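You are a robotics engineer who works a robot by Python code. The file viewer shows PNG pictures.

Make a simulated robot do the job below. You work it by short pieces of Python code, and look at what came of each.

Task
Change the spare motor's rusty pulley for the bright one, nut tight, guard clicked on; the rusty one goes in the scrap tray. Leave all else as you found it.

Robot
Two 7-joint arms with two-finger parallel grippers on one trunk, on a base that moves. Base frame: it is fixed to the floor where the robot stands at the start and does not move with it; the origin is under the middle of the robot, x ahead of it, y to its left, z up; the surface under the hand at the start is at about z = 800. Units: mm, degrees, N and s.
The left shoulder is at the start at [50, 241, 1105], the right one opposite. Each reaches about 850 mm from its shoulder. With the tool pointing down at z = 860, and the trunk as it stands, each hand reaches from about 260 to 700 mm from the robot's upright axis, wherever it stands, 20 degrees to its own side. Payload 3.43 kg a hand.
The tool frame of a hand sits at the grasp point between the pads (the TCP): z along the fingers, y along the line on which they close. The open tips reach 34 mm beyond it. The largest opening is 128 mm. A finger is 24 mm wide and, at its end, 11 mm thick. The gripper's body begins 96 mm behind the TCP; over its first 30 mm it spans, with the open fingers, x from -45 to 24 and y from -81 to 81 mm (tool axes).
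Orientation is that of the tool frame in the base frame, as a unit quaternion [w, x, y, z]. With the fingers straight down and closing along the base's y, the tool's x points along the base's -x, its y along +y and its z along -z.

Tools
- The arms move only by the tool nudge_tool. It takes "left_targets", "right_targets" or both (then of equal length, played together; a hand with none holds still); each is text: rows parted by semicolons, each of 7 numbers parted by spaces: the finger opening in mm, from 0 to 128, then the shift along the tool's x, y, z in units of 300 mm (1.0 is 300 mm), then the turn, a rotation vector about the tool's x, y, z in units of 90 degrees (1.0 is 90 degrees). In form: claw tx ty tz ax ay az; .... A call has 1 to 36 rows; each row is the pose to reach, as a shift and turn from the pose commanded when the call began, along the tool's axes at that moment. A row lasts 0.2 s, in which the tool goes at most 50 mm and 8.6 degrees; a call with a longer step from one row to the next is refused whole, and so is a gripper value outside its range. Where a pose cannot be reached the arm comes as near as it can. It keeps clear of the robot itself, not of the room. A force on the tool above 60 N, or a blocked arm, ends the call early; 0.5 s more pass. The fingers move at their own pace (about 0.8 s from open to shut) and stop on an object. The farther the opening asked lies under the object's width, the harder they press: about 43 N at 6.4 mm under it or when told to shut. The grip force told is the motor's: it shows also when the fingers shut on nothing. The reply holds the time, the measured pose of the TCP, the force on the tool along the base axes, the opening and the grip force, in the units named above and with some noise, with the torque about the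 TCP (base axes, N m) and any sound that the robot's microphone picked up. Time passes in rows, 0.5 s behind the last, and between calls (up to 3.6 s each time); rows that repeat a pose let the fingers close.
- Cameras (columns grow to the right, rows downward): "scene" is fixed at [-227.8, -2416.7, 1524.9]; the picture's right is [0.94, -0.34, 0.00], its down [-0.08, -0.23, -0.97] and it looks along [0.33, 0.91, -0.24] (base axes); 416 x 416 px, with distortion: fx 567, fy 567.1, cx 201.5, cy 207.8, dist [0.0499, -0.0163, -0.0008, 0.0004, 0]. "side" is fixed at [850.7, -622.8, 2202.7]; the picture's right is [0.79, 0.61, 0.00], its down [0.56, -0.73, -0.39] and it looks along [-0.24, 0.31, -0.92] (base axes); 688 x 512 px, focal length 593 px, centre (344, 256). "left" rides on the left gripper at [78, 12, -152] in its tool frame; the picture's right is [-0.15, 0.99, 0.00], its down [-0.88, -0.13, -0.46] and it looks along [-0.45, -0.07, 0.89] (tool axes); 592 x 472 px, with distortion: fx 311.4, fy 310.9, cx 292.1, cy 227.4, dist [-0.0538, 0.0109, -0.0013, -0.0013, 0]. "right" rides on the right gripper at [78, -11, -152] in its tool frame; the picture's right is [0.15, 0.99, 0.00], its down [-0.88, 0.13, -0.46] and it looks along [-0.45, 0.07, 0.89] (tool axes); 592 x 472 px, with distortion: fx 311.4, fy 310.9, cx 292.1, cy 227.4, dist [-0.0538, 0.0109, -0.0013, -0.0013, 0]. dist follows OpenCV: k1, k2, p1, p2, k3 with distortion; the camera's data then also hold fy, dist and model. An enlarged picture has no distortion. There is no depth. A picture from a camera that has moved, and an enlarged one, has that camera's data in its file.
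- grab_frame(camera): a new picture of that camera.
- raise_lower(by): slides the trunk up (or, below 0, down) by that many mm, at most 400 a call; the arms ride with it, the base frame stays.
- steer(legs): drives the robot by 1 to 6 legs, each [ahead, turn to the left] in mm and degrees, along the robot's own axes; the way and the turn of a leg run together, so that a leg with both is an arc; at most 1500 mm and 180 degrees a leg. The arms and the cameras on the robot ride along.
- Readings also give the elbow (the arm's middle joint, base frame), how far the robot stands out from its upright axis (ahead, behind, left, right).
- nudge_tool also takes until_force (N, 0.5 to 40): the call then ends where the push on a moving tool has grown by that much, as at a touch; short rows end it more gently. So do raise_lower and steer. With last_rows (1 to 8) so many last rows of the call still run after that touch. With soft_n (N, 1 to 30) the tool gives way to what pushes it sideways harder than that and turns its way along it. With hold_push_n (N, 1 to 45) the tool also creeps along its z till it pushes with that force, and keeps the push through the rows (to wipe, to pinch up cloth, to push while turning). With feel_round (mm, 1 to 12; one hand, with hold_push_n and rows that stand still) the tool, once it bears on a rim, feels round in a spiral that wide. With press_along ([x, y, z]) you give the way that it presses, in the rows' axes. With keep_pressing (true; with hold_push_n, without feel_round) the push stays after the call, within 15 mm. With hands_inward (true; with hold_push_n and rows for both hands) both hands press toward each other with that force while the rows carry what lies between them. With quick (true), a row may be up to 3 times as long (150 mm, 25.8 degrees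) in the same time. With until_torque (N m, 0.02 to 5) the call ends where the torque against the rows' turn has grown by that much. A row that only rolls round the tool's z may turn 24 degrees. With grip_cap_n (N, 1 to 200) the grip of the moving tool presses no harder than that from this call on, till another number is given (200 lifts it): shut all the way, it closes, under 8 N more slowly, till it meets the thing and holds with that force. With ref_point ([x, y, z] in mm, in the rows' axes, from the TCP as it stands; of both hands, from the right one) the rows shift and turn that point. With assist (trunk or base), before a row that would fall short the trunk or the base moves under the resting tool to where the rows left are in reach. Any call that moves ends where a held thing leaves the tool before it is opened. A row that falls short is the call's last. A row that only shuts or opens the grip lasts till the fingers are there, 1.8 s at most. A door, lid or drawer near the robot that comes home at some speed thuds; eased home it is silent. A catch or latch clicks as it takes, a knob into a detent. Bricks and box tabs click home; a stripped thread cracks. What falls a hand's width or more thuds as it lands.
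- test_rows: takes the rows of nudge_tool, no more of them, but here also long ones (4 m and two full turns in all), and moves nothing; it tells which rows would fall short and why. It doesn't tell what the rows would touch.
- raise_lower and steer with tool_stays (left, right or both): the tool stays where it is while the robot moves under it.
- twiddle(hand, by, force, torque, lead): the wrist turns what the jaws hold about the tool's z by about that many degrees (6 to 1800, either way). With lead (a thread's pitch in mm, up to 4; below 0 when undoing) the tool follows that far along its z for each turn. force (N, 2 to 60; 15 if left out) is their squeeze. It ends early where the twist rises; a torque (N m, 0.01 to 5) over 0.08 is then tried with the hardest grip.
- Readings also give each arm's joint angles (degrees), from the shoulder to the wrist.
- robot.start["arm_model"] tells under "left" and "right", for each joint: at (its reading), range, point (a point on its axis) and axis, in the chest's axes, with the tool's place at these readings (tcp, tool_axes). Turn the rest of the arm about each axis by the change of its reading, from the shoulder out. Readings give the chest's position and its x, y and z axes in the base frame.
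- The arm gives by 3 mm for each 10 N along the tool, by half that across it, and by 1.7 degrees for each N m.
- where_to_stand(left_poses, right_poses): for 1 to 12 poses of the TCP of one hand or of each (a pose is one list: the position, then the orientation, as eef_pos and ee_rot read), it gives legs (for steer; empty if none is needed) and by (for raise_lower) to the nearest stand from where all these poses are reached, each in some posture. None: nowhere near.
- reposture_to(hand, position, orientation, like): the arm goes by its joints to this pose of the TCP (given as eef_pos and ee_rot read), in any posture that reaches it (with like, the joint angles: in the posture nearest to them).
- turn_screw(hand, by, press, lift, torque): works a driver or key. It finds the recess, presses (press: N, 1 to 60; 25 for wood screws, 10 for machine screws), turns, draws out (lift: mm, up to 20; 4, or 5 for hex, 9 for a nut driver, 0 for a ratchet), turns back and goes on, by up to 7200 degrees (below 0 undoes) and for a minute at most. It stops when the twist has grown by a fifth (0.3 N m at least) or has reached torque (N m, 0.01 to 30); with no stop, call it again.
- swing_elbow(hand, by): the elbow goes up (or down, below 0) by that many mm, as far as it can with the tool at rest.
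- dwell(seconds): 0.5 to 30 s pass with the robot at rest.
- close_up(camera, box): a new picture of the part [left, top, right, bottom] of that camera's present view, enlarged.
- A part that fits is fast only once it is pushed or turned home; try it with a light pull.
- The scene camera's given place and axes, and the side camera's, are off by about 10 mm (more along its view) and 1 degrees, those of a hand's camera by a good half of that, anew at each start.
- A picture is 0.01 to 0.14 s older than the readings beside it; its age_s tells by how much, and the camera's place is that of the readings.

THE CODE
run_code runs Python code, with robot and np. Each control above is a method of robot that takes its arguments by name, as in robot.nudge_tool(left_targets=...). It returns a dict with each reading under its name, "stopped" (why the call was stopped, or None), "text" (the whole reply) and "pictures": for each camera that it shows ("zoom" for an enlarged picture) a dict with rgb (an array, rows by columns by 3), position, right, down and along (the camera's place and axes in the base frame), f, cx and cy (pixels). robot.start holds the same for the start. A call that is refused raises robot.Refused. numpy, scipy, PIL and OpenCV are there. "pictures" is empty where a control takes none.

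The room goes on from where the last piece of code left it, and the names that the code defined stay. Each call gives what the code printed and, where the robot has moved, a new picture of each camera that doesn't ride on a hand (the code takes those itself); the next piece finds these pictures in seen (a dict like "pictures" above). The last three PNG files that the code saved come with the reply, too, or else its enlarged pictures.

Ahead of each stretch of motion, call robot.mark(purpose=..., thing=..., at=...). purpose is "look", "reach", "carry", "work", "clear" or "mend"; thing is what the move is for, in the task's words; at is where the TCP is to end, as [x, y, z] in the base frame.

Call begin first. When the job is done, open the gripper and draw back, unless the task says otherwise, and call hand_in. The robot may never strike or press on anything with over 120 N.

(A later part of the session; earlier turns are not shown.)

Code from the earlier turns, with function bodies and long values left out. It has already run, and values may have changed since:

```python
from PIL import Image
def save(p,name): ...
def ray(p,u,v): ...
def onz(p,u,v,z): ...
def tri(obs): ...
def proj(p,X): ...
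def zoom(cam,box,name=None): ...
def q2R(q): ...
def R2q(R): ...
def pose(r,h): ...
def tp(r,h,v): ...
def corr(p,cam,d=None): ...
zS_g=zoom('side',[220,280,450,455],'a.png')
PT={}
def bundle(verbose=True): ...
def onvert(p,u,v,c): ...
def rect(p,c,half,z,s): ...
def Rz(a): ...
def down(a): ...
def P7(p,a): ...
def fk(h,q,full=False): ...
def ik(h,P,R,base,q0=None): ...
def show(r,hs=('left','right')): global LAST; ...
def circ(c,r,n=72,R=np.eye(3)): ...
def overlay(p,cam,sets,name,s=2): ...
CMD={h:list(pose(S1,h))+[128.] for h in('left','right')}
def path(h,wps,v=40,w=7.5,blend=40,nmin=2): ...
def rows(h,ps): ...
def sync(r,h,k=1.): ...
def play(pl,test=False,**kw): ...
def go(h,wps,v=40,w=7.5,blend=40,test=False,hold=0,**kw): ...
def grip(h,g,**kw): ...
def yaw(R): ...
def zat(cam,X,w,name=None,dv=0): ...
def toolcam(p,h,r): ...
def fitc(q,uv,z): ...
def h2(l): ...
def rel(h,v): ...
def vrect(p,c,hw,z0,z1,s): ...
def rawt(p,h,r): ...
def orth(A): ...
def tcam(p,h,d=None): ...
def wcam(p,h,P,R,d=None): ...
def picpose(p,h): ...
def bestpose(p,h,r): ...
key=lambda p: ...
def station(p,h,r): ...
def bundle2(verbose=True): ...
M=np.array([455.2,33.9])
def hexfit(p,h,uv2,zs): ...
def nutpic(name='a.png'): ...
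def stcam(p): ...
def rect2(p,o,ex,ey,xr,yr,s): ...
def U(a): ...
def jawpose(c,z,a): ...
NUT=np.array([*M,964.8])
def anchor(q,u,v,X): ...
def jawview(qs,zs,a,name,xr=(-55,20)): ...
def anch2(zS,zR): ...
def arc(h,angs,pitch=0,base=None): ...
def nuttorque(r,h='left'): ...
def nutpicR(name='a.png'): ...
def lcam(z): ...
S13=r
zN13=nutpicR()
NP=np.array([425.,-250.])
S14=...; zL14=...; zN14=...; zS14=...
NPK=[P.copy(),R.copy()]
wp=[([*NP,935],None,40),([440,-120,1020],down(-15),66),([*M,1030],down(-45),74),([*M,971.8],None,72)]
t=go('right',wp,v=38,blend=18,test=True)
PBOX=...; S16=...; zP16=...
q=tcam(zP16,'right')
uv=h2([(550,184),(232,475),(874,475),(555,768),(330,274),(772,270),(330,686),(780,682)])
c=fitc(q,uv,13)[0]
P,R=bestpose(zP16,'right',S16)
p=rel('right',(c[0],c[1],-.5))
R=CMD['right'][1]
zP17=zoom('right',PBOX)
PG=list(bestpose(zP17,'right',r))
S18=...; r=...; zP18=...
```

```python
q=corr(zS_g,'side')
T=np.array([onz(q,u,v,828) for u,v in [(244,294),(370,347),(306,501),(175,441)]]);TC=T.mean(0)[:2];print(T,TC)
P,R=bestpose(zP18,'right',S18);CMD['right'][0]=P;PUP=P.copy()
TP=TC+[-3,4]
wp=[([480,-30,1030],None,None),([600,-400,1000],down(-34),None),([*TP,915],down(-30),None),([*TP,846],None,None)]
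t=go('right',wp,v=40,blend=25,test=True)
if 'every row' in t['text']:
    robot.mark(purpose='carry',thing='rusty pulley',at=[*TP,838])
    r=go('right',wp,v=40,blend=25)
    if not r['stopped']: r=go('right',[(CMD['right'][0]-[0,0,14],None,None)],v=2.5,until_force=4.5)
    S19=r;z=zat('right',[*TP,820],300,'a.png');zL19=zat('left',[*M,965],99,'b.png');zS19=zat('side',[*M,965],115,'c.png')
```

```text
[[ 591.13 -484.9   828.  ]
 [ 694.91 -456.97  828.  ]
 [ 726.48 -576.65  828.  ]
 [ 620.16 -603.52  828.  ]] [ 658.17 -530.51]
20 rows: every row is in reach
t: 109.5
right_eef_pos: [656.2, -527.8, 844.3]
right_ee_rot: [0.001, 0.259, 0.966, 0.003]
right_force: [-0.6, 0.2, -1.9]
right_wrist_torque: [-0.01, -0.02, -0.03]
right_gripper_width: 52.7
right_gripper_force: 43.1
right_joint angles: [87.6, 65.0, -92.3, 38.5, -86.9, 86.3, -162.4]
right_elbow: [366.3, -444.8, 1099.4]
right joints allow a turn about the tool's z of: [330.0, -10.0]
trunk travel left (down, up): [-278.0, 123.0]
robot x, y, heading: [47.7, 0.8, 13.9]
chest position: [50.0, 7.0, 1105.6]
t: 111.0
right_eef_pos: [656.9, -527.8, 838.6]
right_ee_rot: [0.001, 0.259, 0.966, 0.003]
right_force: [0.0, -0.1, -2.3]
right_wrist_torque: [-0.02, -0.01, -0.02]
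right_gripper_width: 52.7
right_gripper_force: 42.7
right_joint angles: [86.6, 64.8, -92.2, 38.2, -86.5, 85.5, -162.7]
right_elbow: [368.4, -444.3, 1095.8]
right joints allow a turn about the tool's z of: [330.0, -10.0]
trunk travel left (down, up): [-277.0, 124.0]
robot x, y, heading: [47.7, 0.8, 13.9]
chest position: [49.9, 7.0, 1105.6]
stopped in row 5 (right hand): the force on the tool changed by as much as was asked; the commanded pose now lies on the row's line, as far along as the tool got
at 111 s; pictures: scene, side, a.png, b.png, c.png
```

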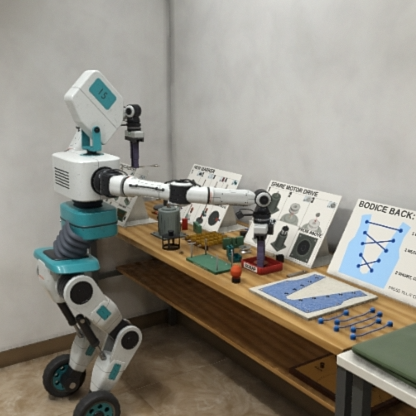

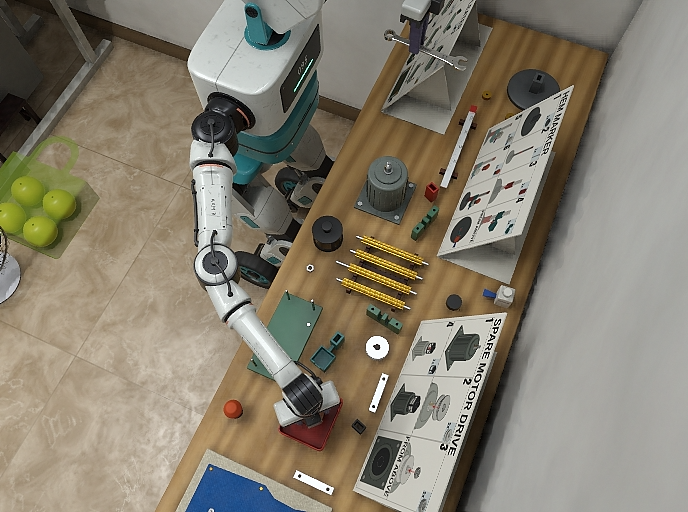

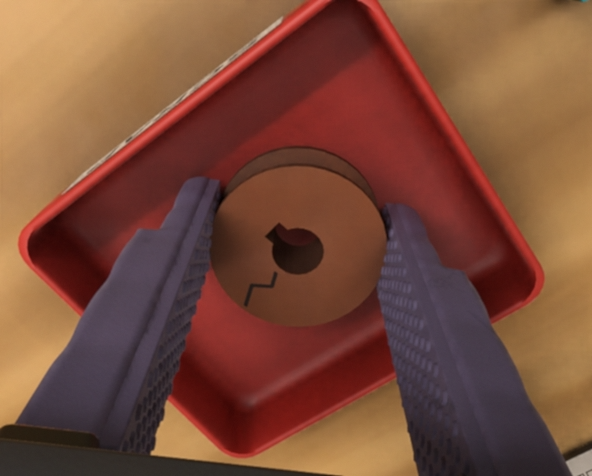

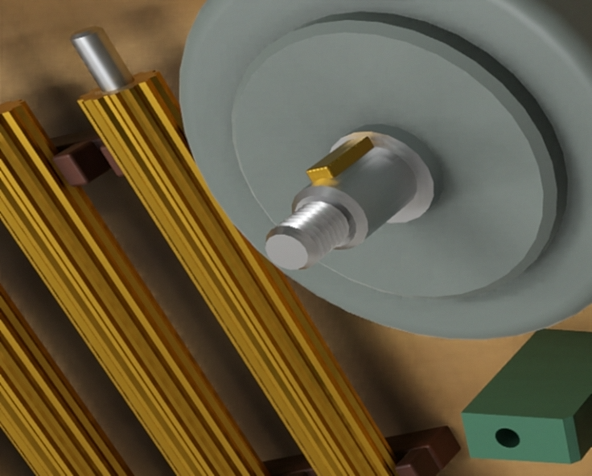

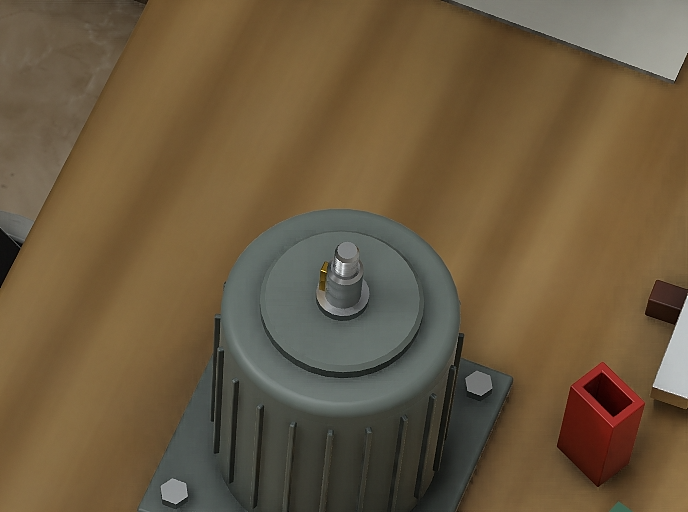

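```python
BP=PT['pul'][:2]
robot.mark(purpose='clear',thing='rusty pulley',at=[*TP,915])
r=grip('right',68)
p0=CMD['right'][0]
wp=[([*p0[:2],920],None,68),([*BP,920],down(-45),70),([*BP,880],None,70)]
t=go('right',wp,v=36,blend=22,test=True)
if 'every row' in t['text']:
    robot.mark(purpose='reach',thing='bright pulley',at=[*BP,836])
    r=go('right',wp,v=36,blend=22);S20=r
    zB20=zat('right',[*BP,820],170);overlay(zB20,'right',[],'a.png')
    Image.fromarray(np.hstack([rect2(lcam(zL19),[*M,zz],U(194),U(284),(-20,20),(-20,20),12) for zz in(951,)]+[rect2(anchor(corr(zS19,'side'),347,255,NUT),[*M,951],U(194),U(284),(-20,20),(-20,20),12)])).save('b.png')
```

```text
t: 111.6
right_eef_pos: [655.3, -526.8, 839.9]
right_ee_rot: [0.001, 0.259, 0.966, 0.002]
right_force: [0.2, -1.3, 0.2]
right_mean force: [0.02, -0.43, -1.06]
right_wrist_torque: [-0.02, 0.02, -0.04]
right_gripper_width: 67.6
right_gripper_force: 0.1
right_joint angles: [86.6, 65.0, -92.2, 38.6, -86.5, 85.5, -162.4]
right_elbow: [369.6, -447.0, 1095.6]
right joints allow a turn about the tool's z of: [330.0, -10.0]
trunk travel left (down, up): [-277.0, 124.0]
robot x, y, heading: [47.7, 0.8, 13.9]
chest position: [49.7, 7.1, 1105.7]
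12 rows: every row is in reach
t: 114.4
right_eef_pos: [681.4, -311.3, 878.5]
right_ee_rot: [0.0, 0.38, 0.925, -0.002]
right_force: [0.0, 0.2, -0.9]
right_wrist_torque: [0.01, -0.03, 0.0]
right_gripper_width: 70.6
right_gripper_force: 0.1
right_joint angles: [91.3, 56.8, -90.7, 66.0, -89.6, 90.6, -112.1]
right_elbow: [399.8, -409.9, 1112.2]
right joints allow a turn about the tool's z of: [280.0, -60.0]
trunk travel left (down, up): [-277.0, 124.0]
robot x, y, heading: [47.7, 0.8, 13.9]
chest position: [50.0, 6.4, 1108.4]
at 114 s; pictures: scene, side, a.png, b.png
```

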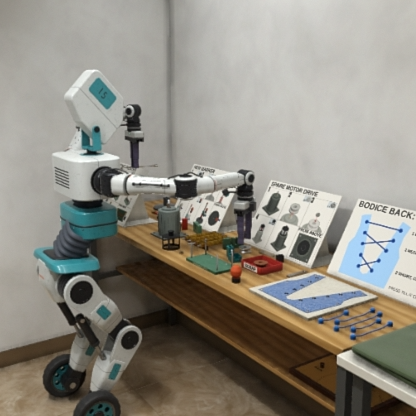

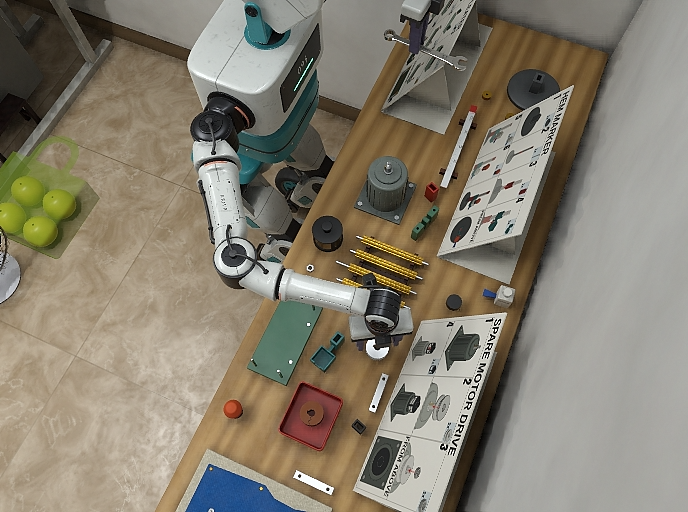

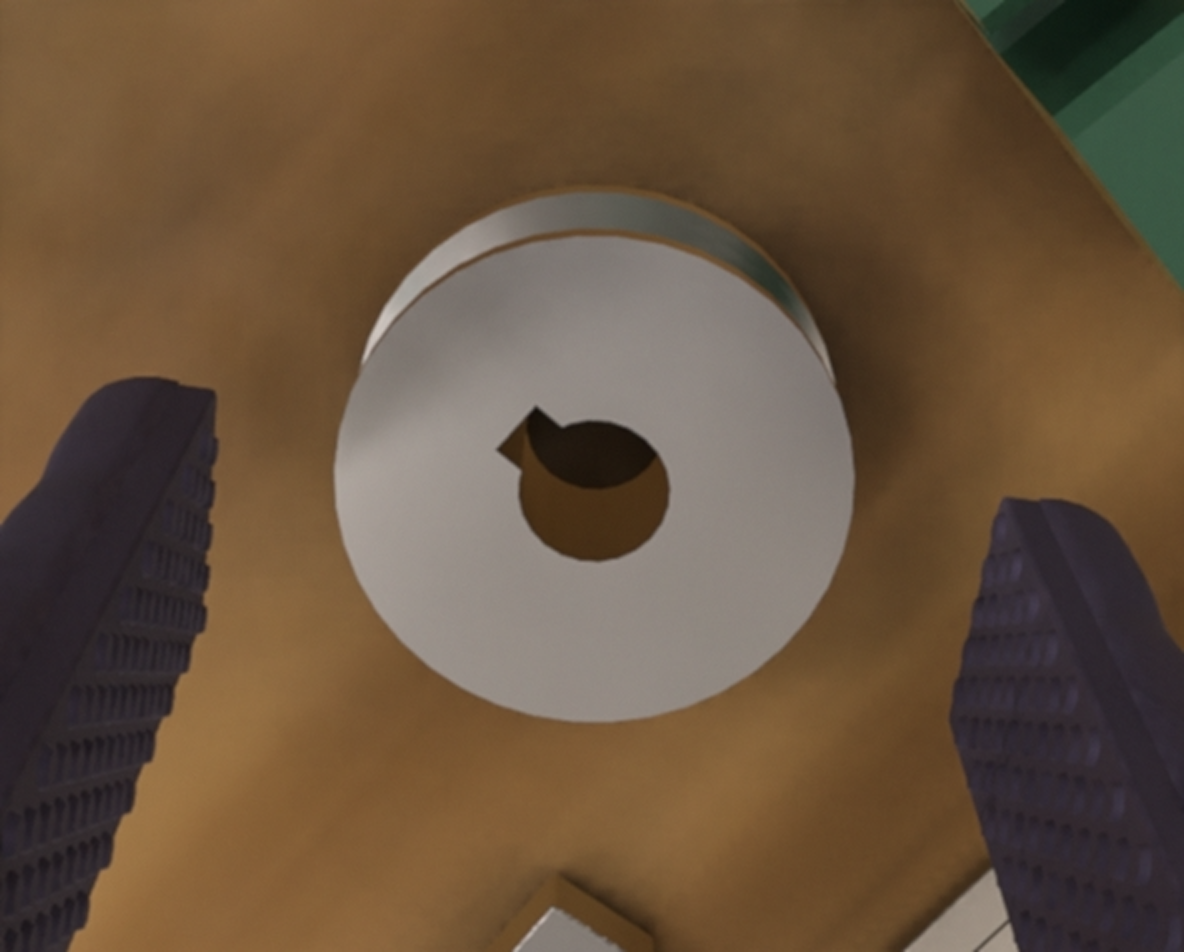

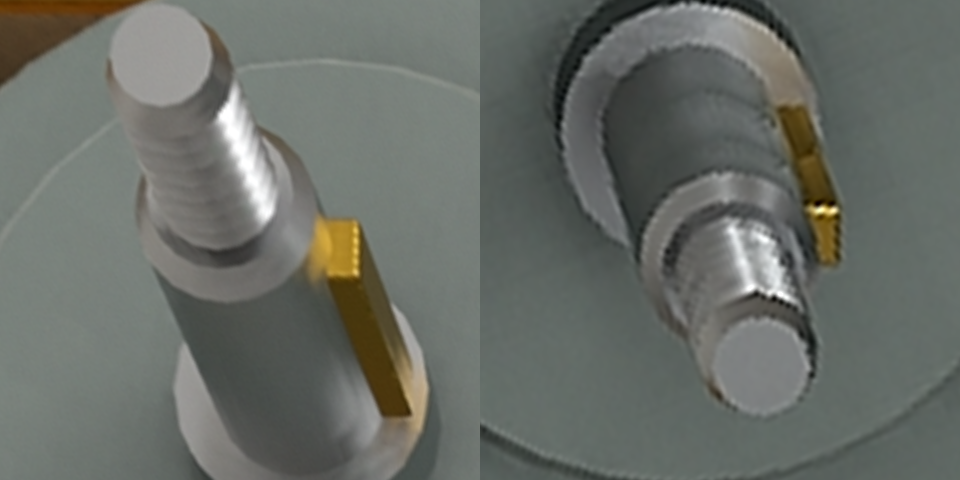

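```python
q=tcam(zB20,'right')
uv=h2([(595,236),(334,475),(855,478),(595,723),(410,305),(780,305),(412,652),(778,653)])
for zz in (56,58,60): print(zz,fitc(q,uv,zz))
P,R=bestpose(zB20,'right',S20);print(P,CMD['right'][0],R[:,2])
CMD['right'][0],CMD['right'][1]=P,R
c=fitc(q,uv,58)[0];X=P+R@[c[0],c[1],58];print(X)
p=np.array([X[0],X[1],X[2]+15.3])
r=go('right',[(p,down(-45),68)],v=14);S21=r
zP21=zoom('right',PBOX);overlay(zP21,'right',[],'a.png')
```

```text
56 (array([-1.67, -0.05, 26.82]), np.float64(0.08467353858053966))
58 (array([-2.45,  0.05, 27.08]), np.float64(0.08549528052901548))
60 (array([-3.22,  0.14, 27.34]), np.float64(0.0863171080731994))
[ 681.98 -311.52  878.79] [ 682.55 -312.39  879.48] [-0. -0. -1.]
[ 683.68 -313.35  820.79]
t: 116.1
right_eef_pos: [683.4, -313.1, 837.4]
right_ee_rot: [0.001, 0.384, 0.923, 0.0]
right_force: [-0.1, 0.8, 0.8]
right_wrist_torque: [0.0, 0.01, 0.01]
right_gripper_width: 67.6
right_gripper_force: 0.0
right_joint angles: [86.6, 56.4, -91.3, 64.9, -90.0, 85.5, -112.3]
right_elbow: [398.4, -412.1, 1093.5]
right joints allow a turn about the tool's z of: [280.0, -60.0]
trunk travel left (down, up): [-277.0, 124.0]
robot x, y, heading: [47.7, 0.8, 13.9]
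chest position: [50.0, 6.4, 1108.4]
at 116 s; pictures: scene, side, a.png
```

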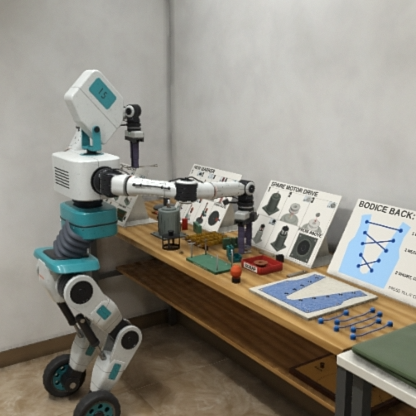

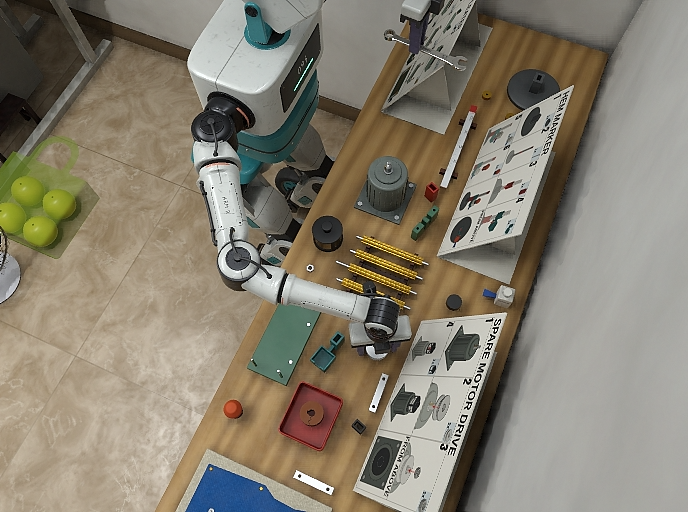

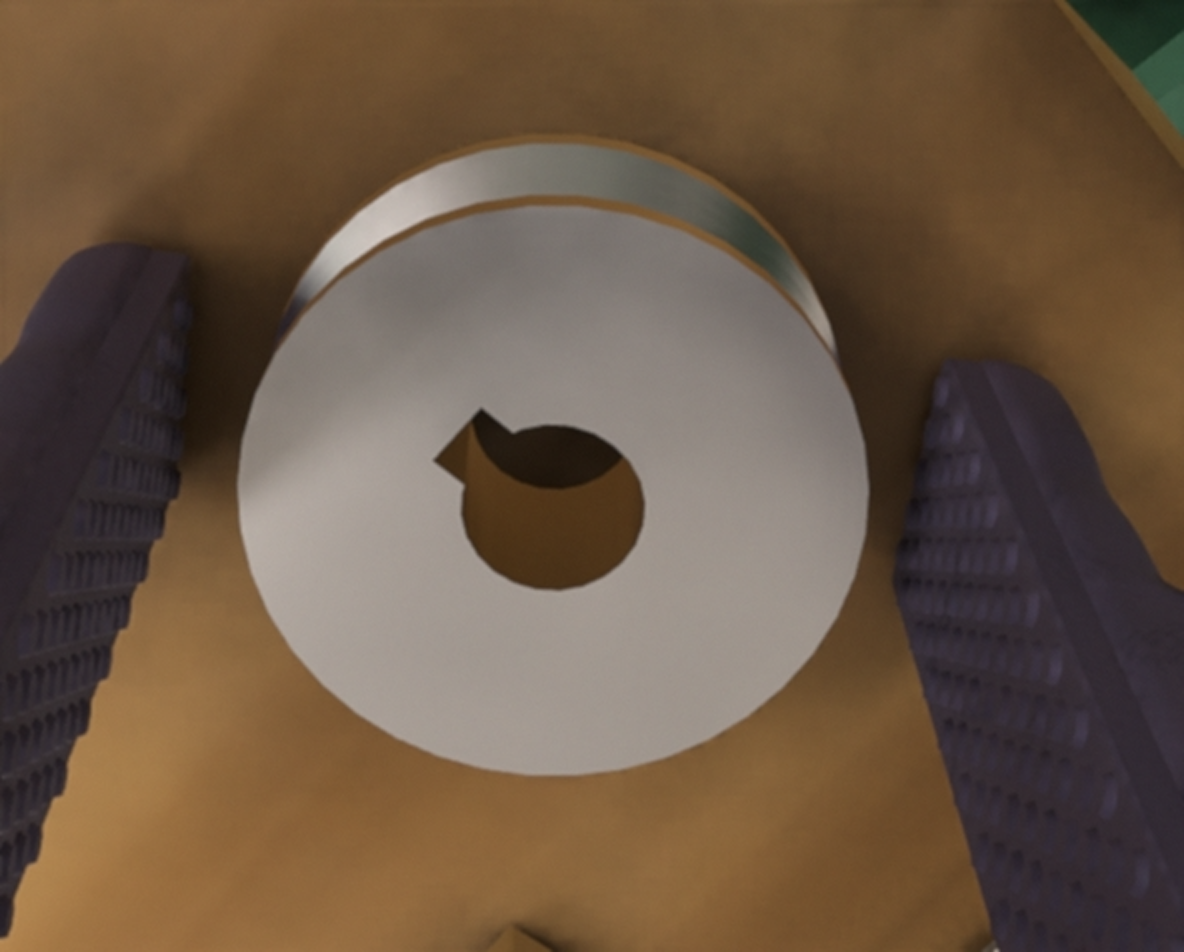

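```python
p=rel('right',(0.2,0,.8));R=CMD['right'][1]
r=play({'right':[(p,R,60),(p,R,0),(p,R,0)]})
print(PUP)
wp=[([*p[:2],930],None,None),([520,-70,1030],None,None),([455.1,34.4,1030],PG[1],None),([455.1,34.4,1017],None,None)]
t=go('right',wp,v=36,blend=18,test=True)
if 'every row' in t['text'] and 50<r['right_gripper_width']<55:
    robot.mark(purpose='carry',thing='bright pulley',at=[455,34,971])
    r=go('right',wp,v=36,blend=18);S22=r
    zP22=zoom('right',PBOX);overlay(zP22,'right',[],'a.png');zL22=zat('left',[*M,965],99,'b.png')
    print(bestpose(zP22,'right',r)[0])
```

```text
t: 117.4
right_eef_pos: [684.7, -312.9, 836.2]
right_ee_rot: [0.001, 0.384, 0.923, 0.0]
right_force: [-0.8, 1.1, 0.4]
right_mean force: [-0.23, -0.33, 0.27]
right_wrist_torque: [-0.03, 0.0, 0.0]
right_gripper_width: 53.1
right_gripper_force: 43.2
right_joint angles: [86.5, 56.3, -91.3, 64.8, -90.0, 85.3, -112.3]
right_elbow: [398.4, -412.1, 1093.5]
right joints allow a turn about the tool's z of: [280.0, -60.0]
trunk travel left (down, up): [-277.0, 124.0]
robot x, y, heading: [47.7, 0.8, 13.9]
chest position: [50.0, 6.4, 1108.4]
[ 455.41   35.16 1017.09]
18 rows: every row is in reach
t: 121.4
right_eef_pos: [454.9, 34.1, 1016.6]
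right_ee_rot: [0.0, 0.386, 0.922, -0.003]
right_force: [-0.5, -0.3, -3.1]
right_wrist_torque: [-0.03, 0.01, -0.01]
right_gripper_width: 53.1
right_gripper_force: 43.0
right_joint angles: [110.3, 25.5, -87.0, 101.7, -69.4, 97.8, -42.5]
right_elbow: [446.6, -260.5, 1208.8]
right joints allow a turn about the tool's z of: [250.0, -130.0]
trunk travel left (down, up): [-277.0, 124.0]
robot x, y, heading: [47.7, 0.8, 13.9]
chest position: [49.3, 6.3, 1106.1]
[ 454.69   34.16 1017.07]
at 121 s; pictures: scene, side, a.png, b.png
```

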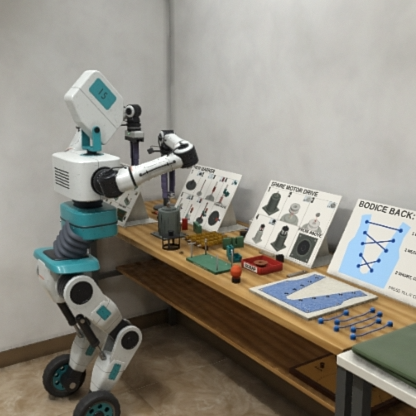

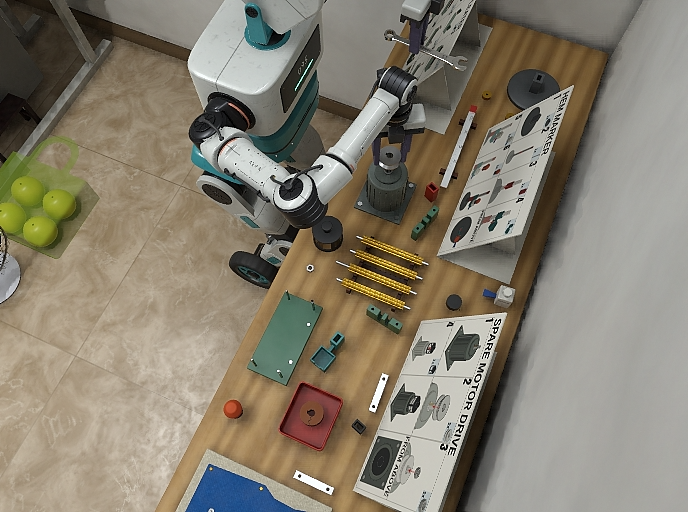

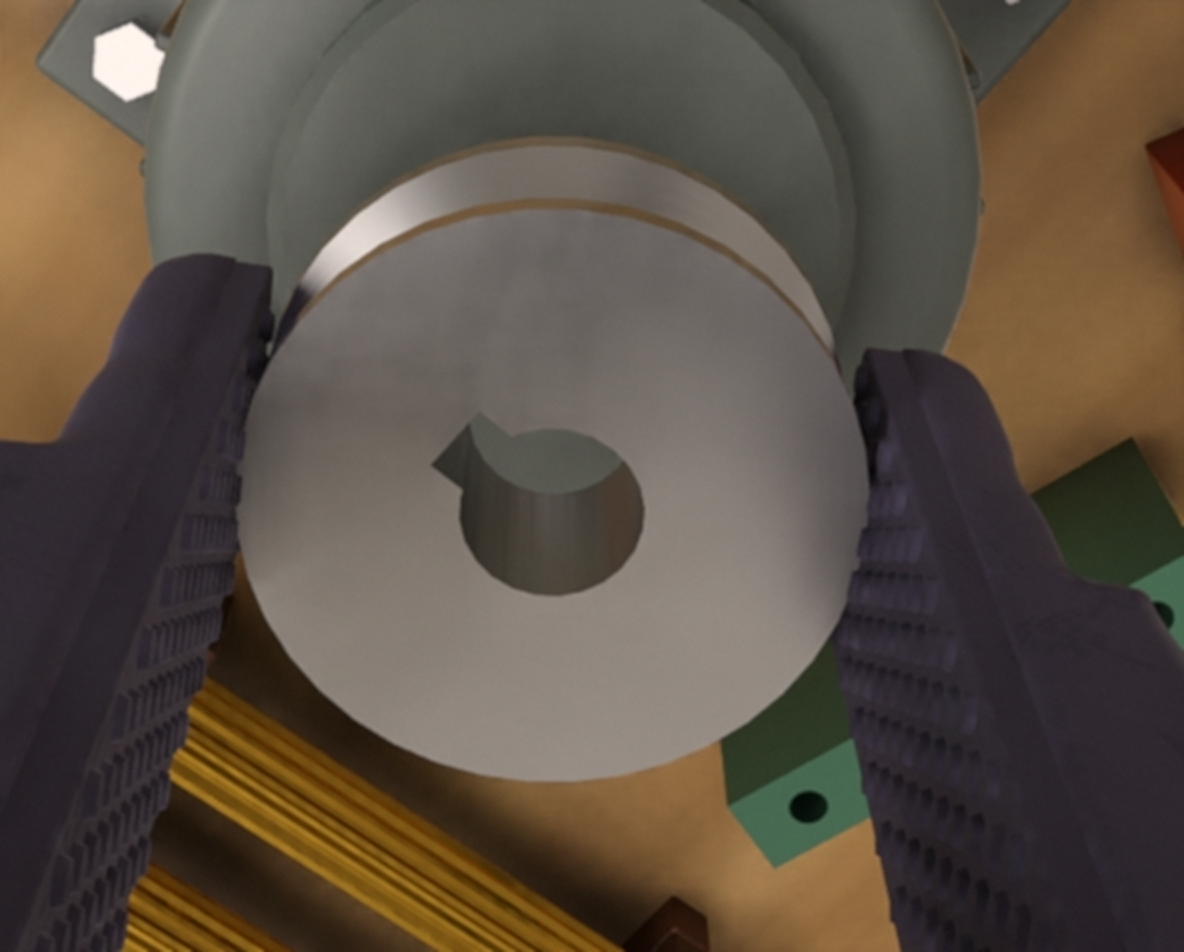

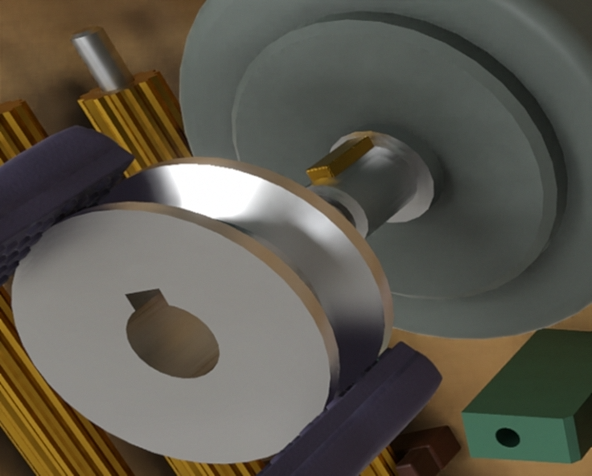

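```python
q=tcam(zP22,'right');P,R=bestpose(zP22,'right',S22)
c=fitc(q,h2([(552,429),(460,512),(644,512),(552,595),(620,458),(487,570),(617,570)]),15)[0]
k=np.array([onz(q,u,v,15) for u,v in h2([(480,411),(431,464)])]);d=R@(k.mean(0)-[c[0],c[1],15]);e=R@(k[1]-k[0])
ka=np.degrees(np.arctan2(d[1],d[0]))%360;print(c,ka,np.degrees(np.arctan2(e[1],e[0]))%360-90,np.linalg.norm(e))
dyaw=float(np.clip(194-ka,-5,5))
p0,R0_=CMD['right'][:2];Rn=Rz(dyaw)@R0_;p1=p0+[.7,.1,-18]
r=go('right',[(p1,Rn,None),(p1-[0,0,32],None,None)],v=5,blend=3,until_force=6);S23=r
zP23=zoom('right',PBOX);overlay(zP23,'right',[],'a.png');zL23=zat('left',[*M,965],99,'b.png')
```

```text
[-0.04 -0.04  7.83] 191.478675599773 191.59251056352082 6.437460445387241
t: 123.6
right_eef_pos: [456.8, 34.4, 990.3]
right_ee_rot: [0.0, 0.366, 0.931, -0.002]
right_force: [-0.6, -0.2, -2.1]
right_wrist_torque: [-0.02, 0.0, -0.01]
right_gripper_width: 53.1
right_gripper_force: 43.1
right_joint angles: [108.1, 25.9, -89.1, 103.4, -71.9, 95.0, -44.6]
right_elbow: [451.7, -262.7, 1193.2]
right joints allow a turn about the tool's z of: [250.0, -130.0]
trunk travel left (down, up): [-278.0, 123.0]
robot x, y, heading: [47.7, 0.8, 13.9]
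chest position: [49.3, 6.4, 1106.4]
stopped in row 9 (right hand): the force on the tool changed by as much as was asked; the commanded pose now lies on the row's line, as far along as the tool got
at 124 s; pictures: scene, side, a.png, b.png
```

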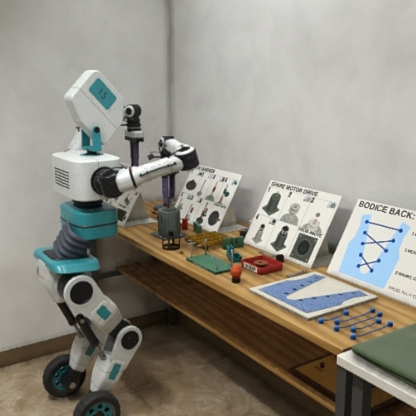

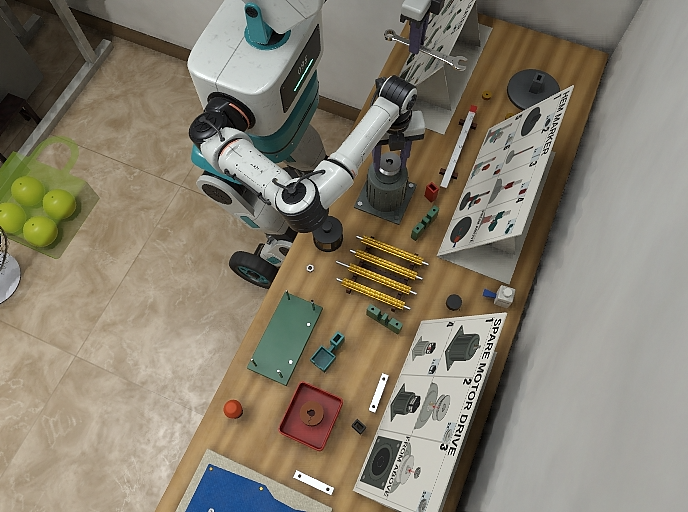

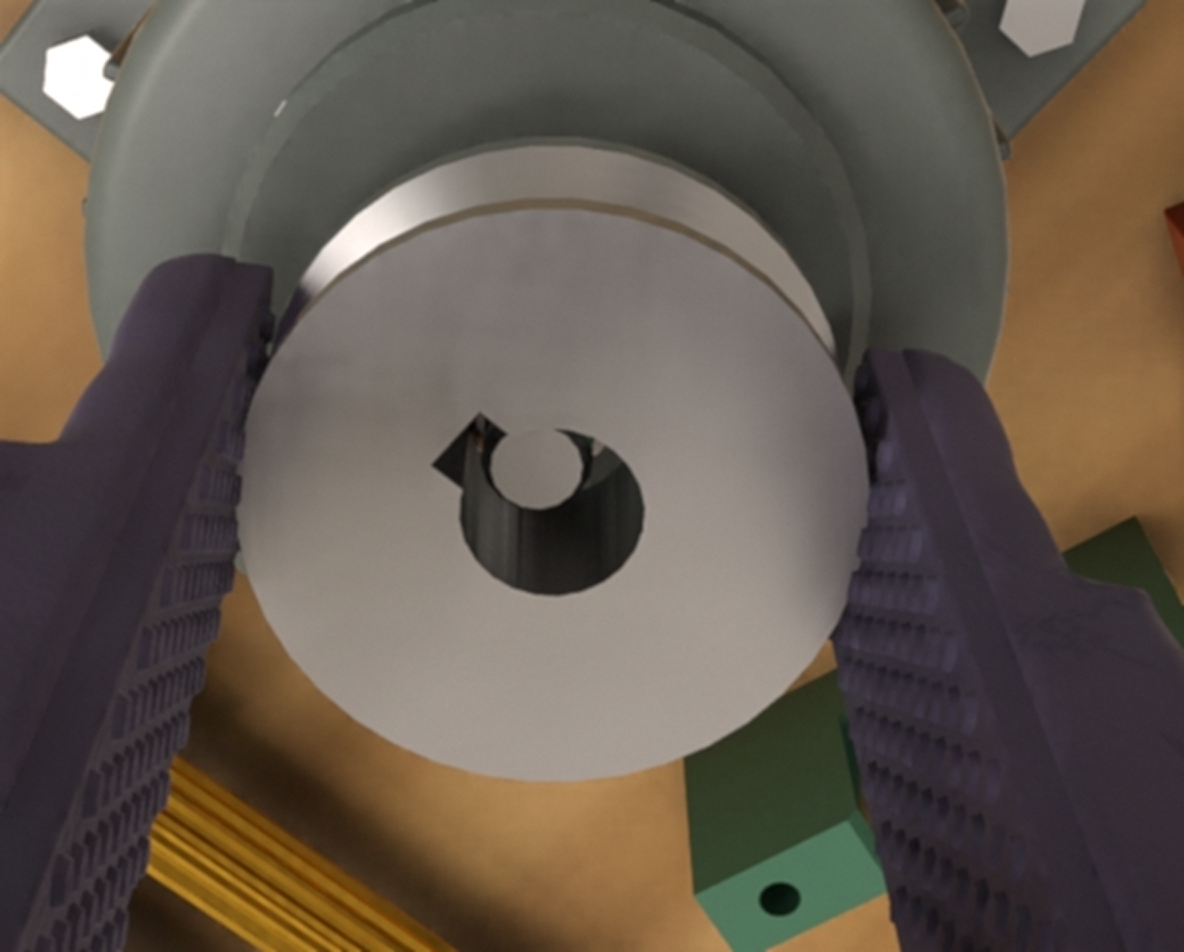

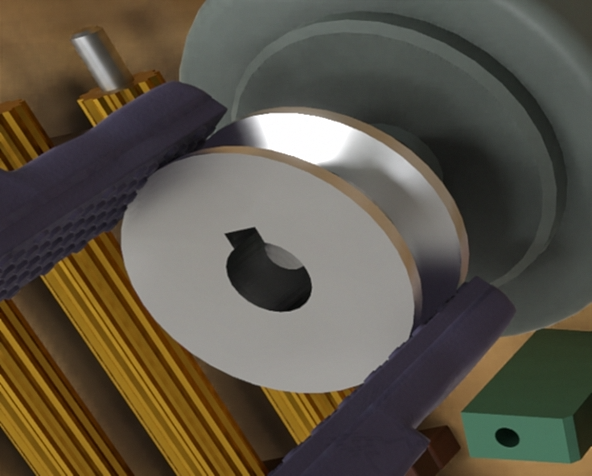

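```python
s0=onz(tcam(zP17,'right'),*h2([(548,586)])[0],2.5);b0=onz(tcam(zP18,'right'),*h2([(551,518)])[0],14);print(s0,b0)
s=onz(tcam(zP23,'right'),*h2([(537,467)])[0],22.3);b=onz(tcam(zP23,'right'),*h2([(552,512)])[0],14.8);print(s,b)
d=(s-b);d[2]=-.3
p1=rel('right',d);R=CMD['right'][1]
ps=[(p1,R,0)]+[(p1-[0,0,z_],R,0) for z_ in (1.5,4,8,12,16,18.5,20.5,22.5,24)]
robot.mark(purpose='work',thing='bright pulley',at=[455,34,971])
r=play({'right':ps},until_force=7);S24=r
zP24=zoom('right',PBOX);overlay(zP24,'right',[],'a.png');zL24=zat('left',[*M,965],99,'b.png')
```

```text
[-0.53 -0.17  2.5 ] [ 0.01 -0.11 14.  ]
[ 0.82 -1.54 22.3 ] [ 0.2  -0.05 14.8 ]
t: 126.2
right_eef_pos: [455.4, 34.1, 972.9]
right_ee_rot: [0.0, 0.366, 0.931, -0.002]
right_force: [0.4, -0.2, -2.4]
right_wrist_torque: [0.02, -0.03, -0.01]
right_gripper_width: 53.1
right_gripper_force: 42.9
right_joint angles: [106.2, 26.4, -90.1, 105.1, -74.0, 93.3, -43.9]
right_elbow: [451.5, -262.7, 1187.5]
right joints allow a turn about the tool's z of: [250.0, -130.0]
trunk travel left (down, up): [-278.0, 123.0]
robot x, y, heading: [47.7, 0.8, 13.9]
chest position: [49.2, 6.3, 1106.3]
stopped in row 10 (right hand): the force on the tool changed by as much as was asked; the commanded pose now lies on the row's line, as far along as the tool got
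at 126 s; pictures: scene, side, a.png, b.png
```

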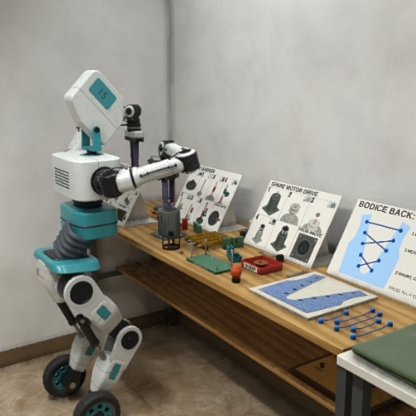

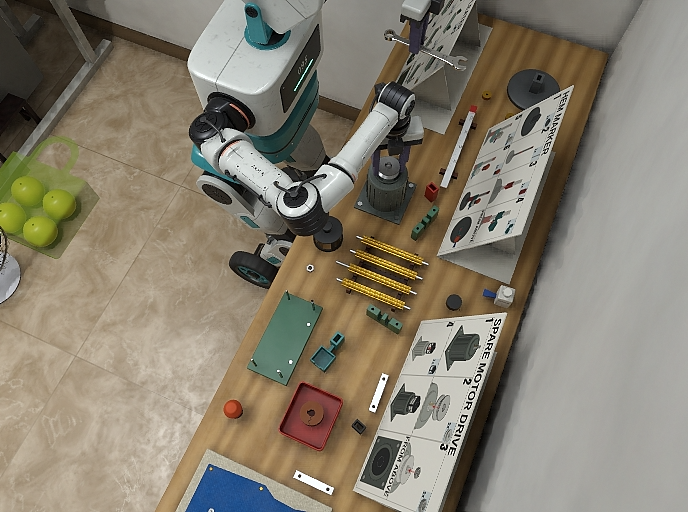

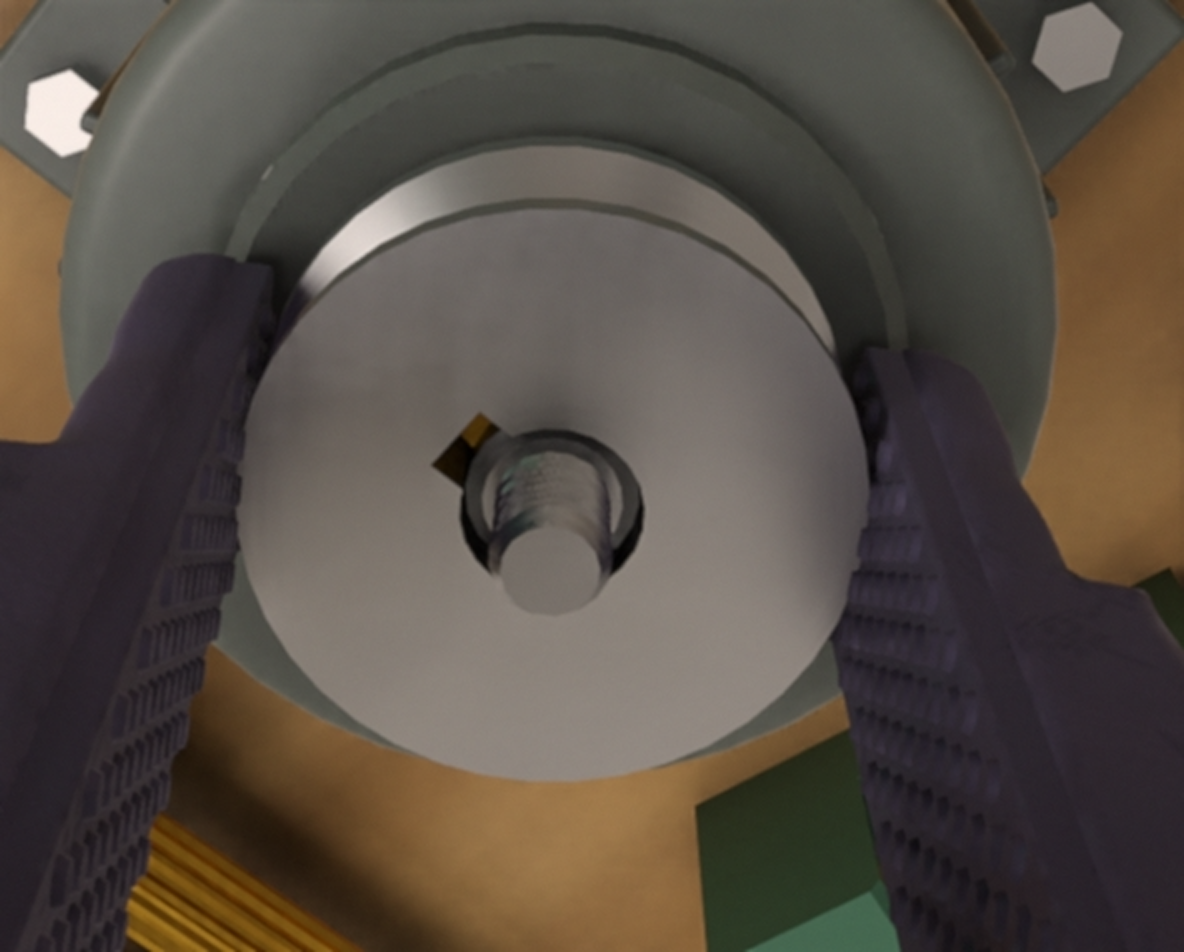

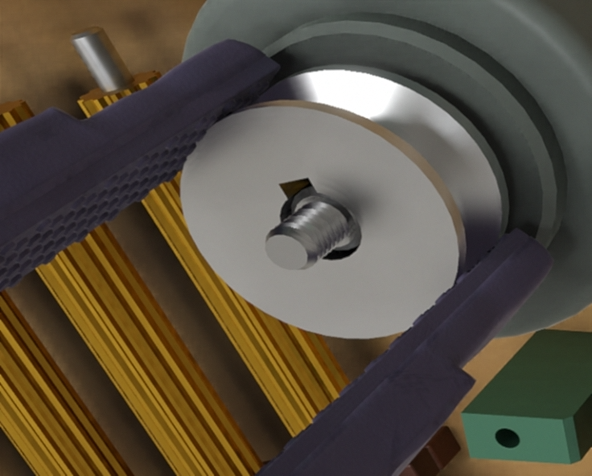

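```python
p0,R=CMD['right'][:2]
r=play({'right':[(p0-[0,0,2],R,0)]})
robot.mark(purpose='clear',thing='bright pulley',at=[455,34,1025])
r=grip('right',70)
wp=[([*p0[:2],1030],None,68),([437,-140,1010],down(-8),50),([*NPK[0][:2],935],NPK[1],38),(NPK[0]+[0,0,2.0],None,34)]
t=go('right',wp,v=36,blend=18,test=True)
if 'every row' in t['text']:
    robot.mark(purpose='reach',thing='nut',at=NPK[0].tolist())
    r=go('right',wp,v=36,blend=18);S25=r
    zN25=nutpicR();zL25=zat('left',[*M,965],99,'b.png')
```

```text
t: 126.6
right_eef_pos: [455.4, 34.1, 972.9]
right_ee_rot: [0.0, 0.366, 0.931, -0.002]
right_force: [0.3, -0.7, 1.9]
right_wrist_torque: [0.01, -0.02, -0.03]
right_gripper_width: 53.1
right_gripper_force: 42.6
right_joint angles: [106.2, 26.4, -90.1, 105.1, -74.1, 93.3, -43.9]
right_elbow: [451.5, -262.7, 1187.5]
right joints allow a turn about the tool's z of: [250.0, -130.0]
trunk travel left (down, up): [-278.0, 123.0]
robot x, y, heading: [47.7, 0.8, 13.9]
chest position: [48.9, 6.2, 1106.5]
t: 127.8
right_eef_pos: [455.6, 34.2, 972.9]
right_ee_rot: [-0.001, 0.366, 0.931, -0.004]
right_force: [-0.3, -0.2, 0.1]
right_mean force: [-0.15, -0.07, -0.95]
right_wrist_torque: [0.0, -0.02, 0.01]
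right_gripper_width: 69.7
right_gripper_force: 0.0
right_joint angles: [106.2, 26.4, -90.1, 105.0, -74.0, 93.4, -43.9]
right_elbow: [451.5, -262.7, 1187.5]
right joints allow a turn about the tool's z of: [250.0, -130.0]
trunk travel left (down, up): [-278.0, 123.0]
robot x, y, heading: [47.7, 0.8, 13.9]
chest position: [49.1, 6.3, 1106.5]
16 rows: every row is in reach
t: 131.5
right_eef_pos: [424.4, -250.0, 834.3]
right_ee_rot: [0.001, -0.126, 0.992, 0.001]
right_force: [0.2, -0.5, 0.3]
right_wrist_torque: [0.0, 0.0, 0.02]
right_gripper_width: 35.0
right_gripper_force: 0.0
right_joint angles: [82.9, 86.9, -91.2, 134.7, -96.2, 84.2, -132.1]
right_elbow: [268.5, -506.0, 1102.5]
right joints allow a turn about the tool's z of: [300.0, -40.0]
trunk travel left (down, up): [-278.0, 123.0]
robot x, y, heading: [47.7, 0.8, 13.9]
chest position: [49.1, 6.3, 1106.5]
at 132 s; pictures: scene, side, a.png, b.png
```

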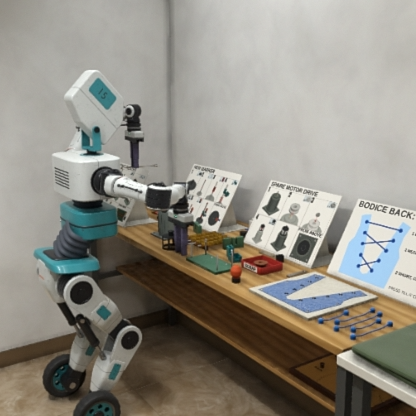

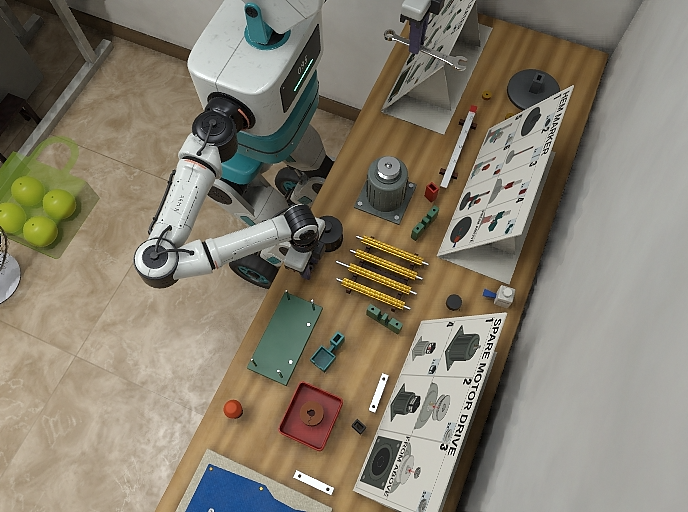

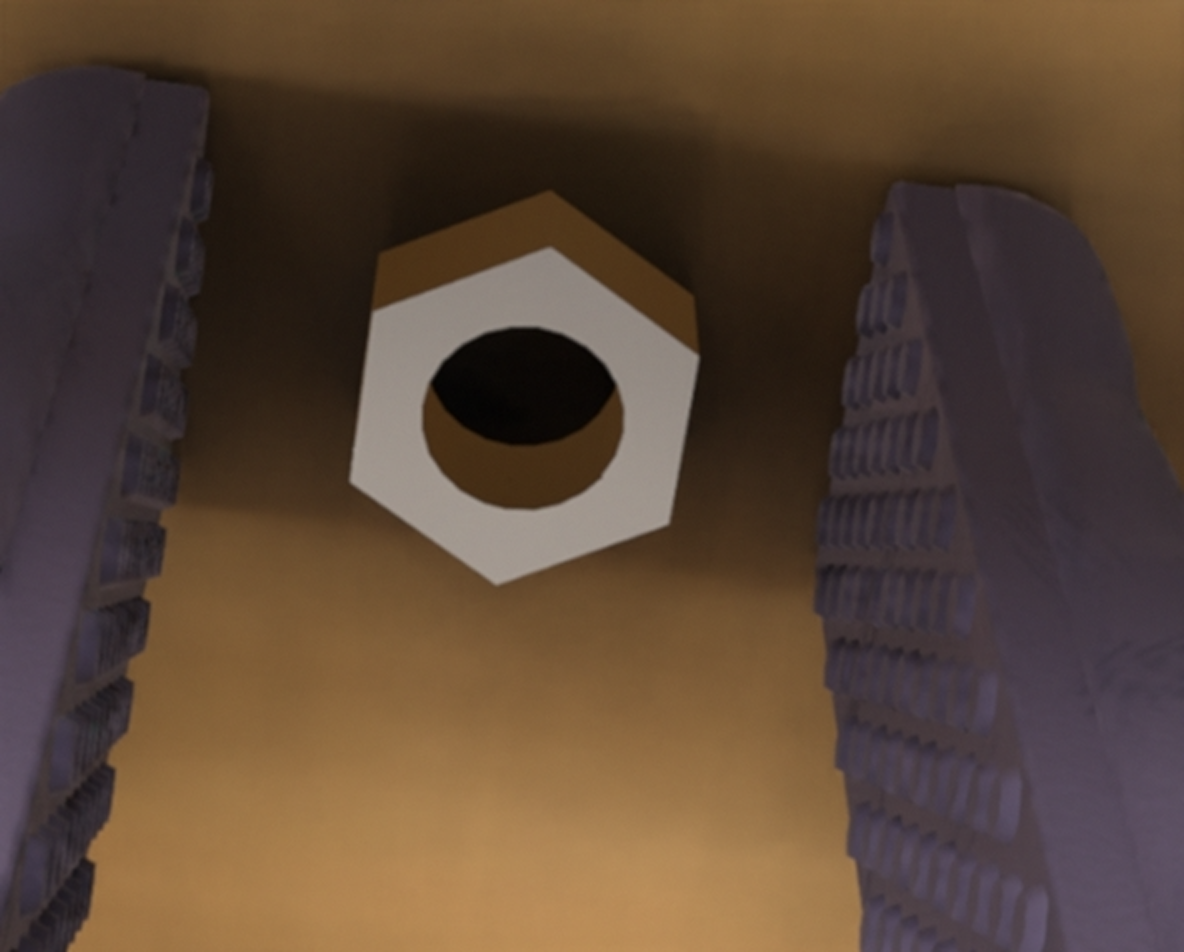

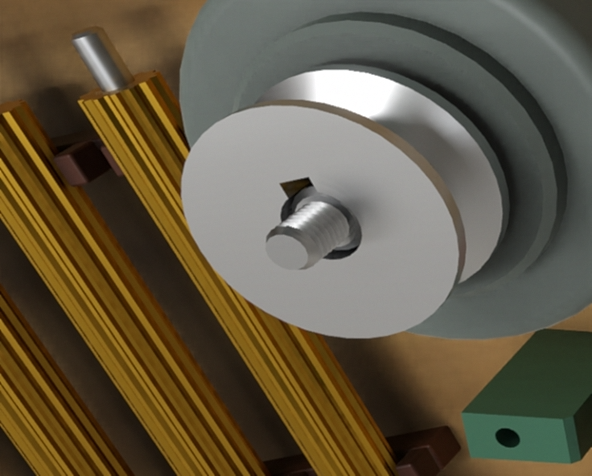

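```python
zS25=zat('side',[*M,965],115)
ims=[[rect2(q,[*M,956.8],U(14),U(104),(-32,32),(-32,32),8) for q in (anchor(corr(a,'side'),347,255,NUT),lcam(b))] for a,b in((zS14,zL14),(zS25,zL25))]
for row in ims:
    for im in row:
        for X in circ([0,0,0],27,120): im[int(round(256-8*X[1])),int(round(256+8*X[0]))]=(0,255,0)
Image.fromarray(np.vstack([np.hstack(x) for x in ims])).save('b.png')
c=onz(tcam(zN25,'right'),*h2([(523.5,418)])[0],26);print(c)
p=rel('right',(c[0]-.3,c[1]+.1,0));R=CMD['right'][1]
r=play({'right':[(p,R,24),(p,R,0),(p,R,0)]});S26=r
zN26=nutpicR()
```

```text
[-1.    0.32 26.  ]
t: 132.6
right_eef_pos: [426.5, -249.8, 835.0]
right_ee_rot: [0.001, -0.125, 0.992, 0.001]
right_force: [0.7, -0.6, 0.0]
right_mean force: [-0.22, 0.27, -0.01]
right_wrist_torque: [0.01, 0.04, -0.02]
right_gripper_width: 16.2
right_gripper_force: 42.6
right_joint angles: [82.9, 86.5, -91.1, 134.4, -96.2, 84.2, -132.0]
right_elbow: [270.6, -507.6, 1100.9]
right joints allow a turn about the tool's z of: [300.0, -40.0]
trunk travel left (down, up): [-278.0, 123.0]
robot x, y, heading: [47.7, 0.8, 13.9]
chest position: [49.1, 6.3, 1106.5]
at 133 s; pictures: scene, side, b.png, a.png
```

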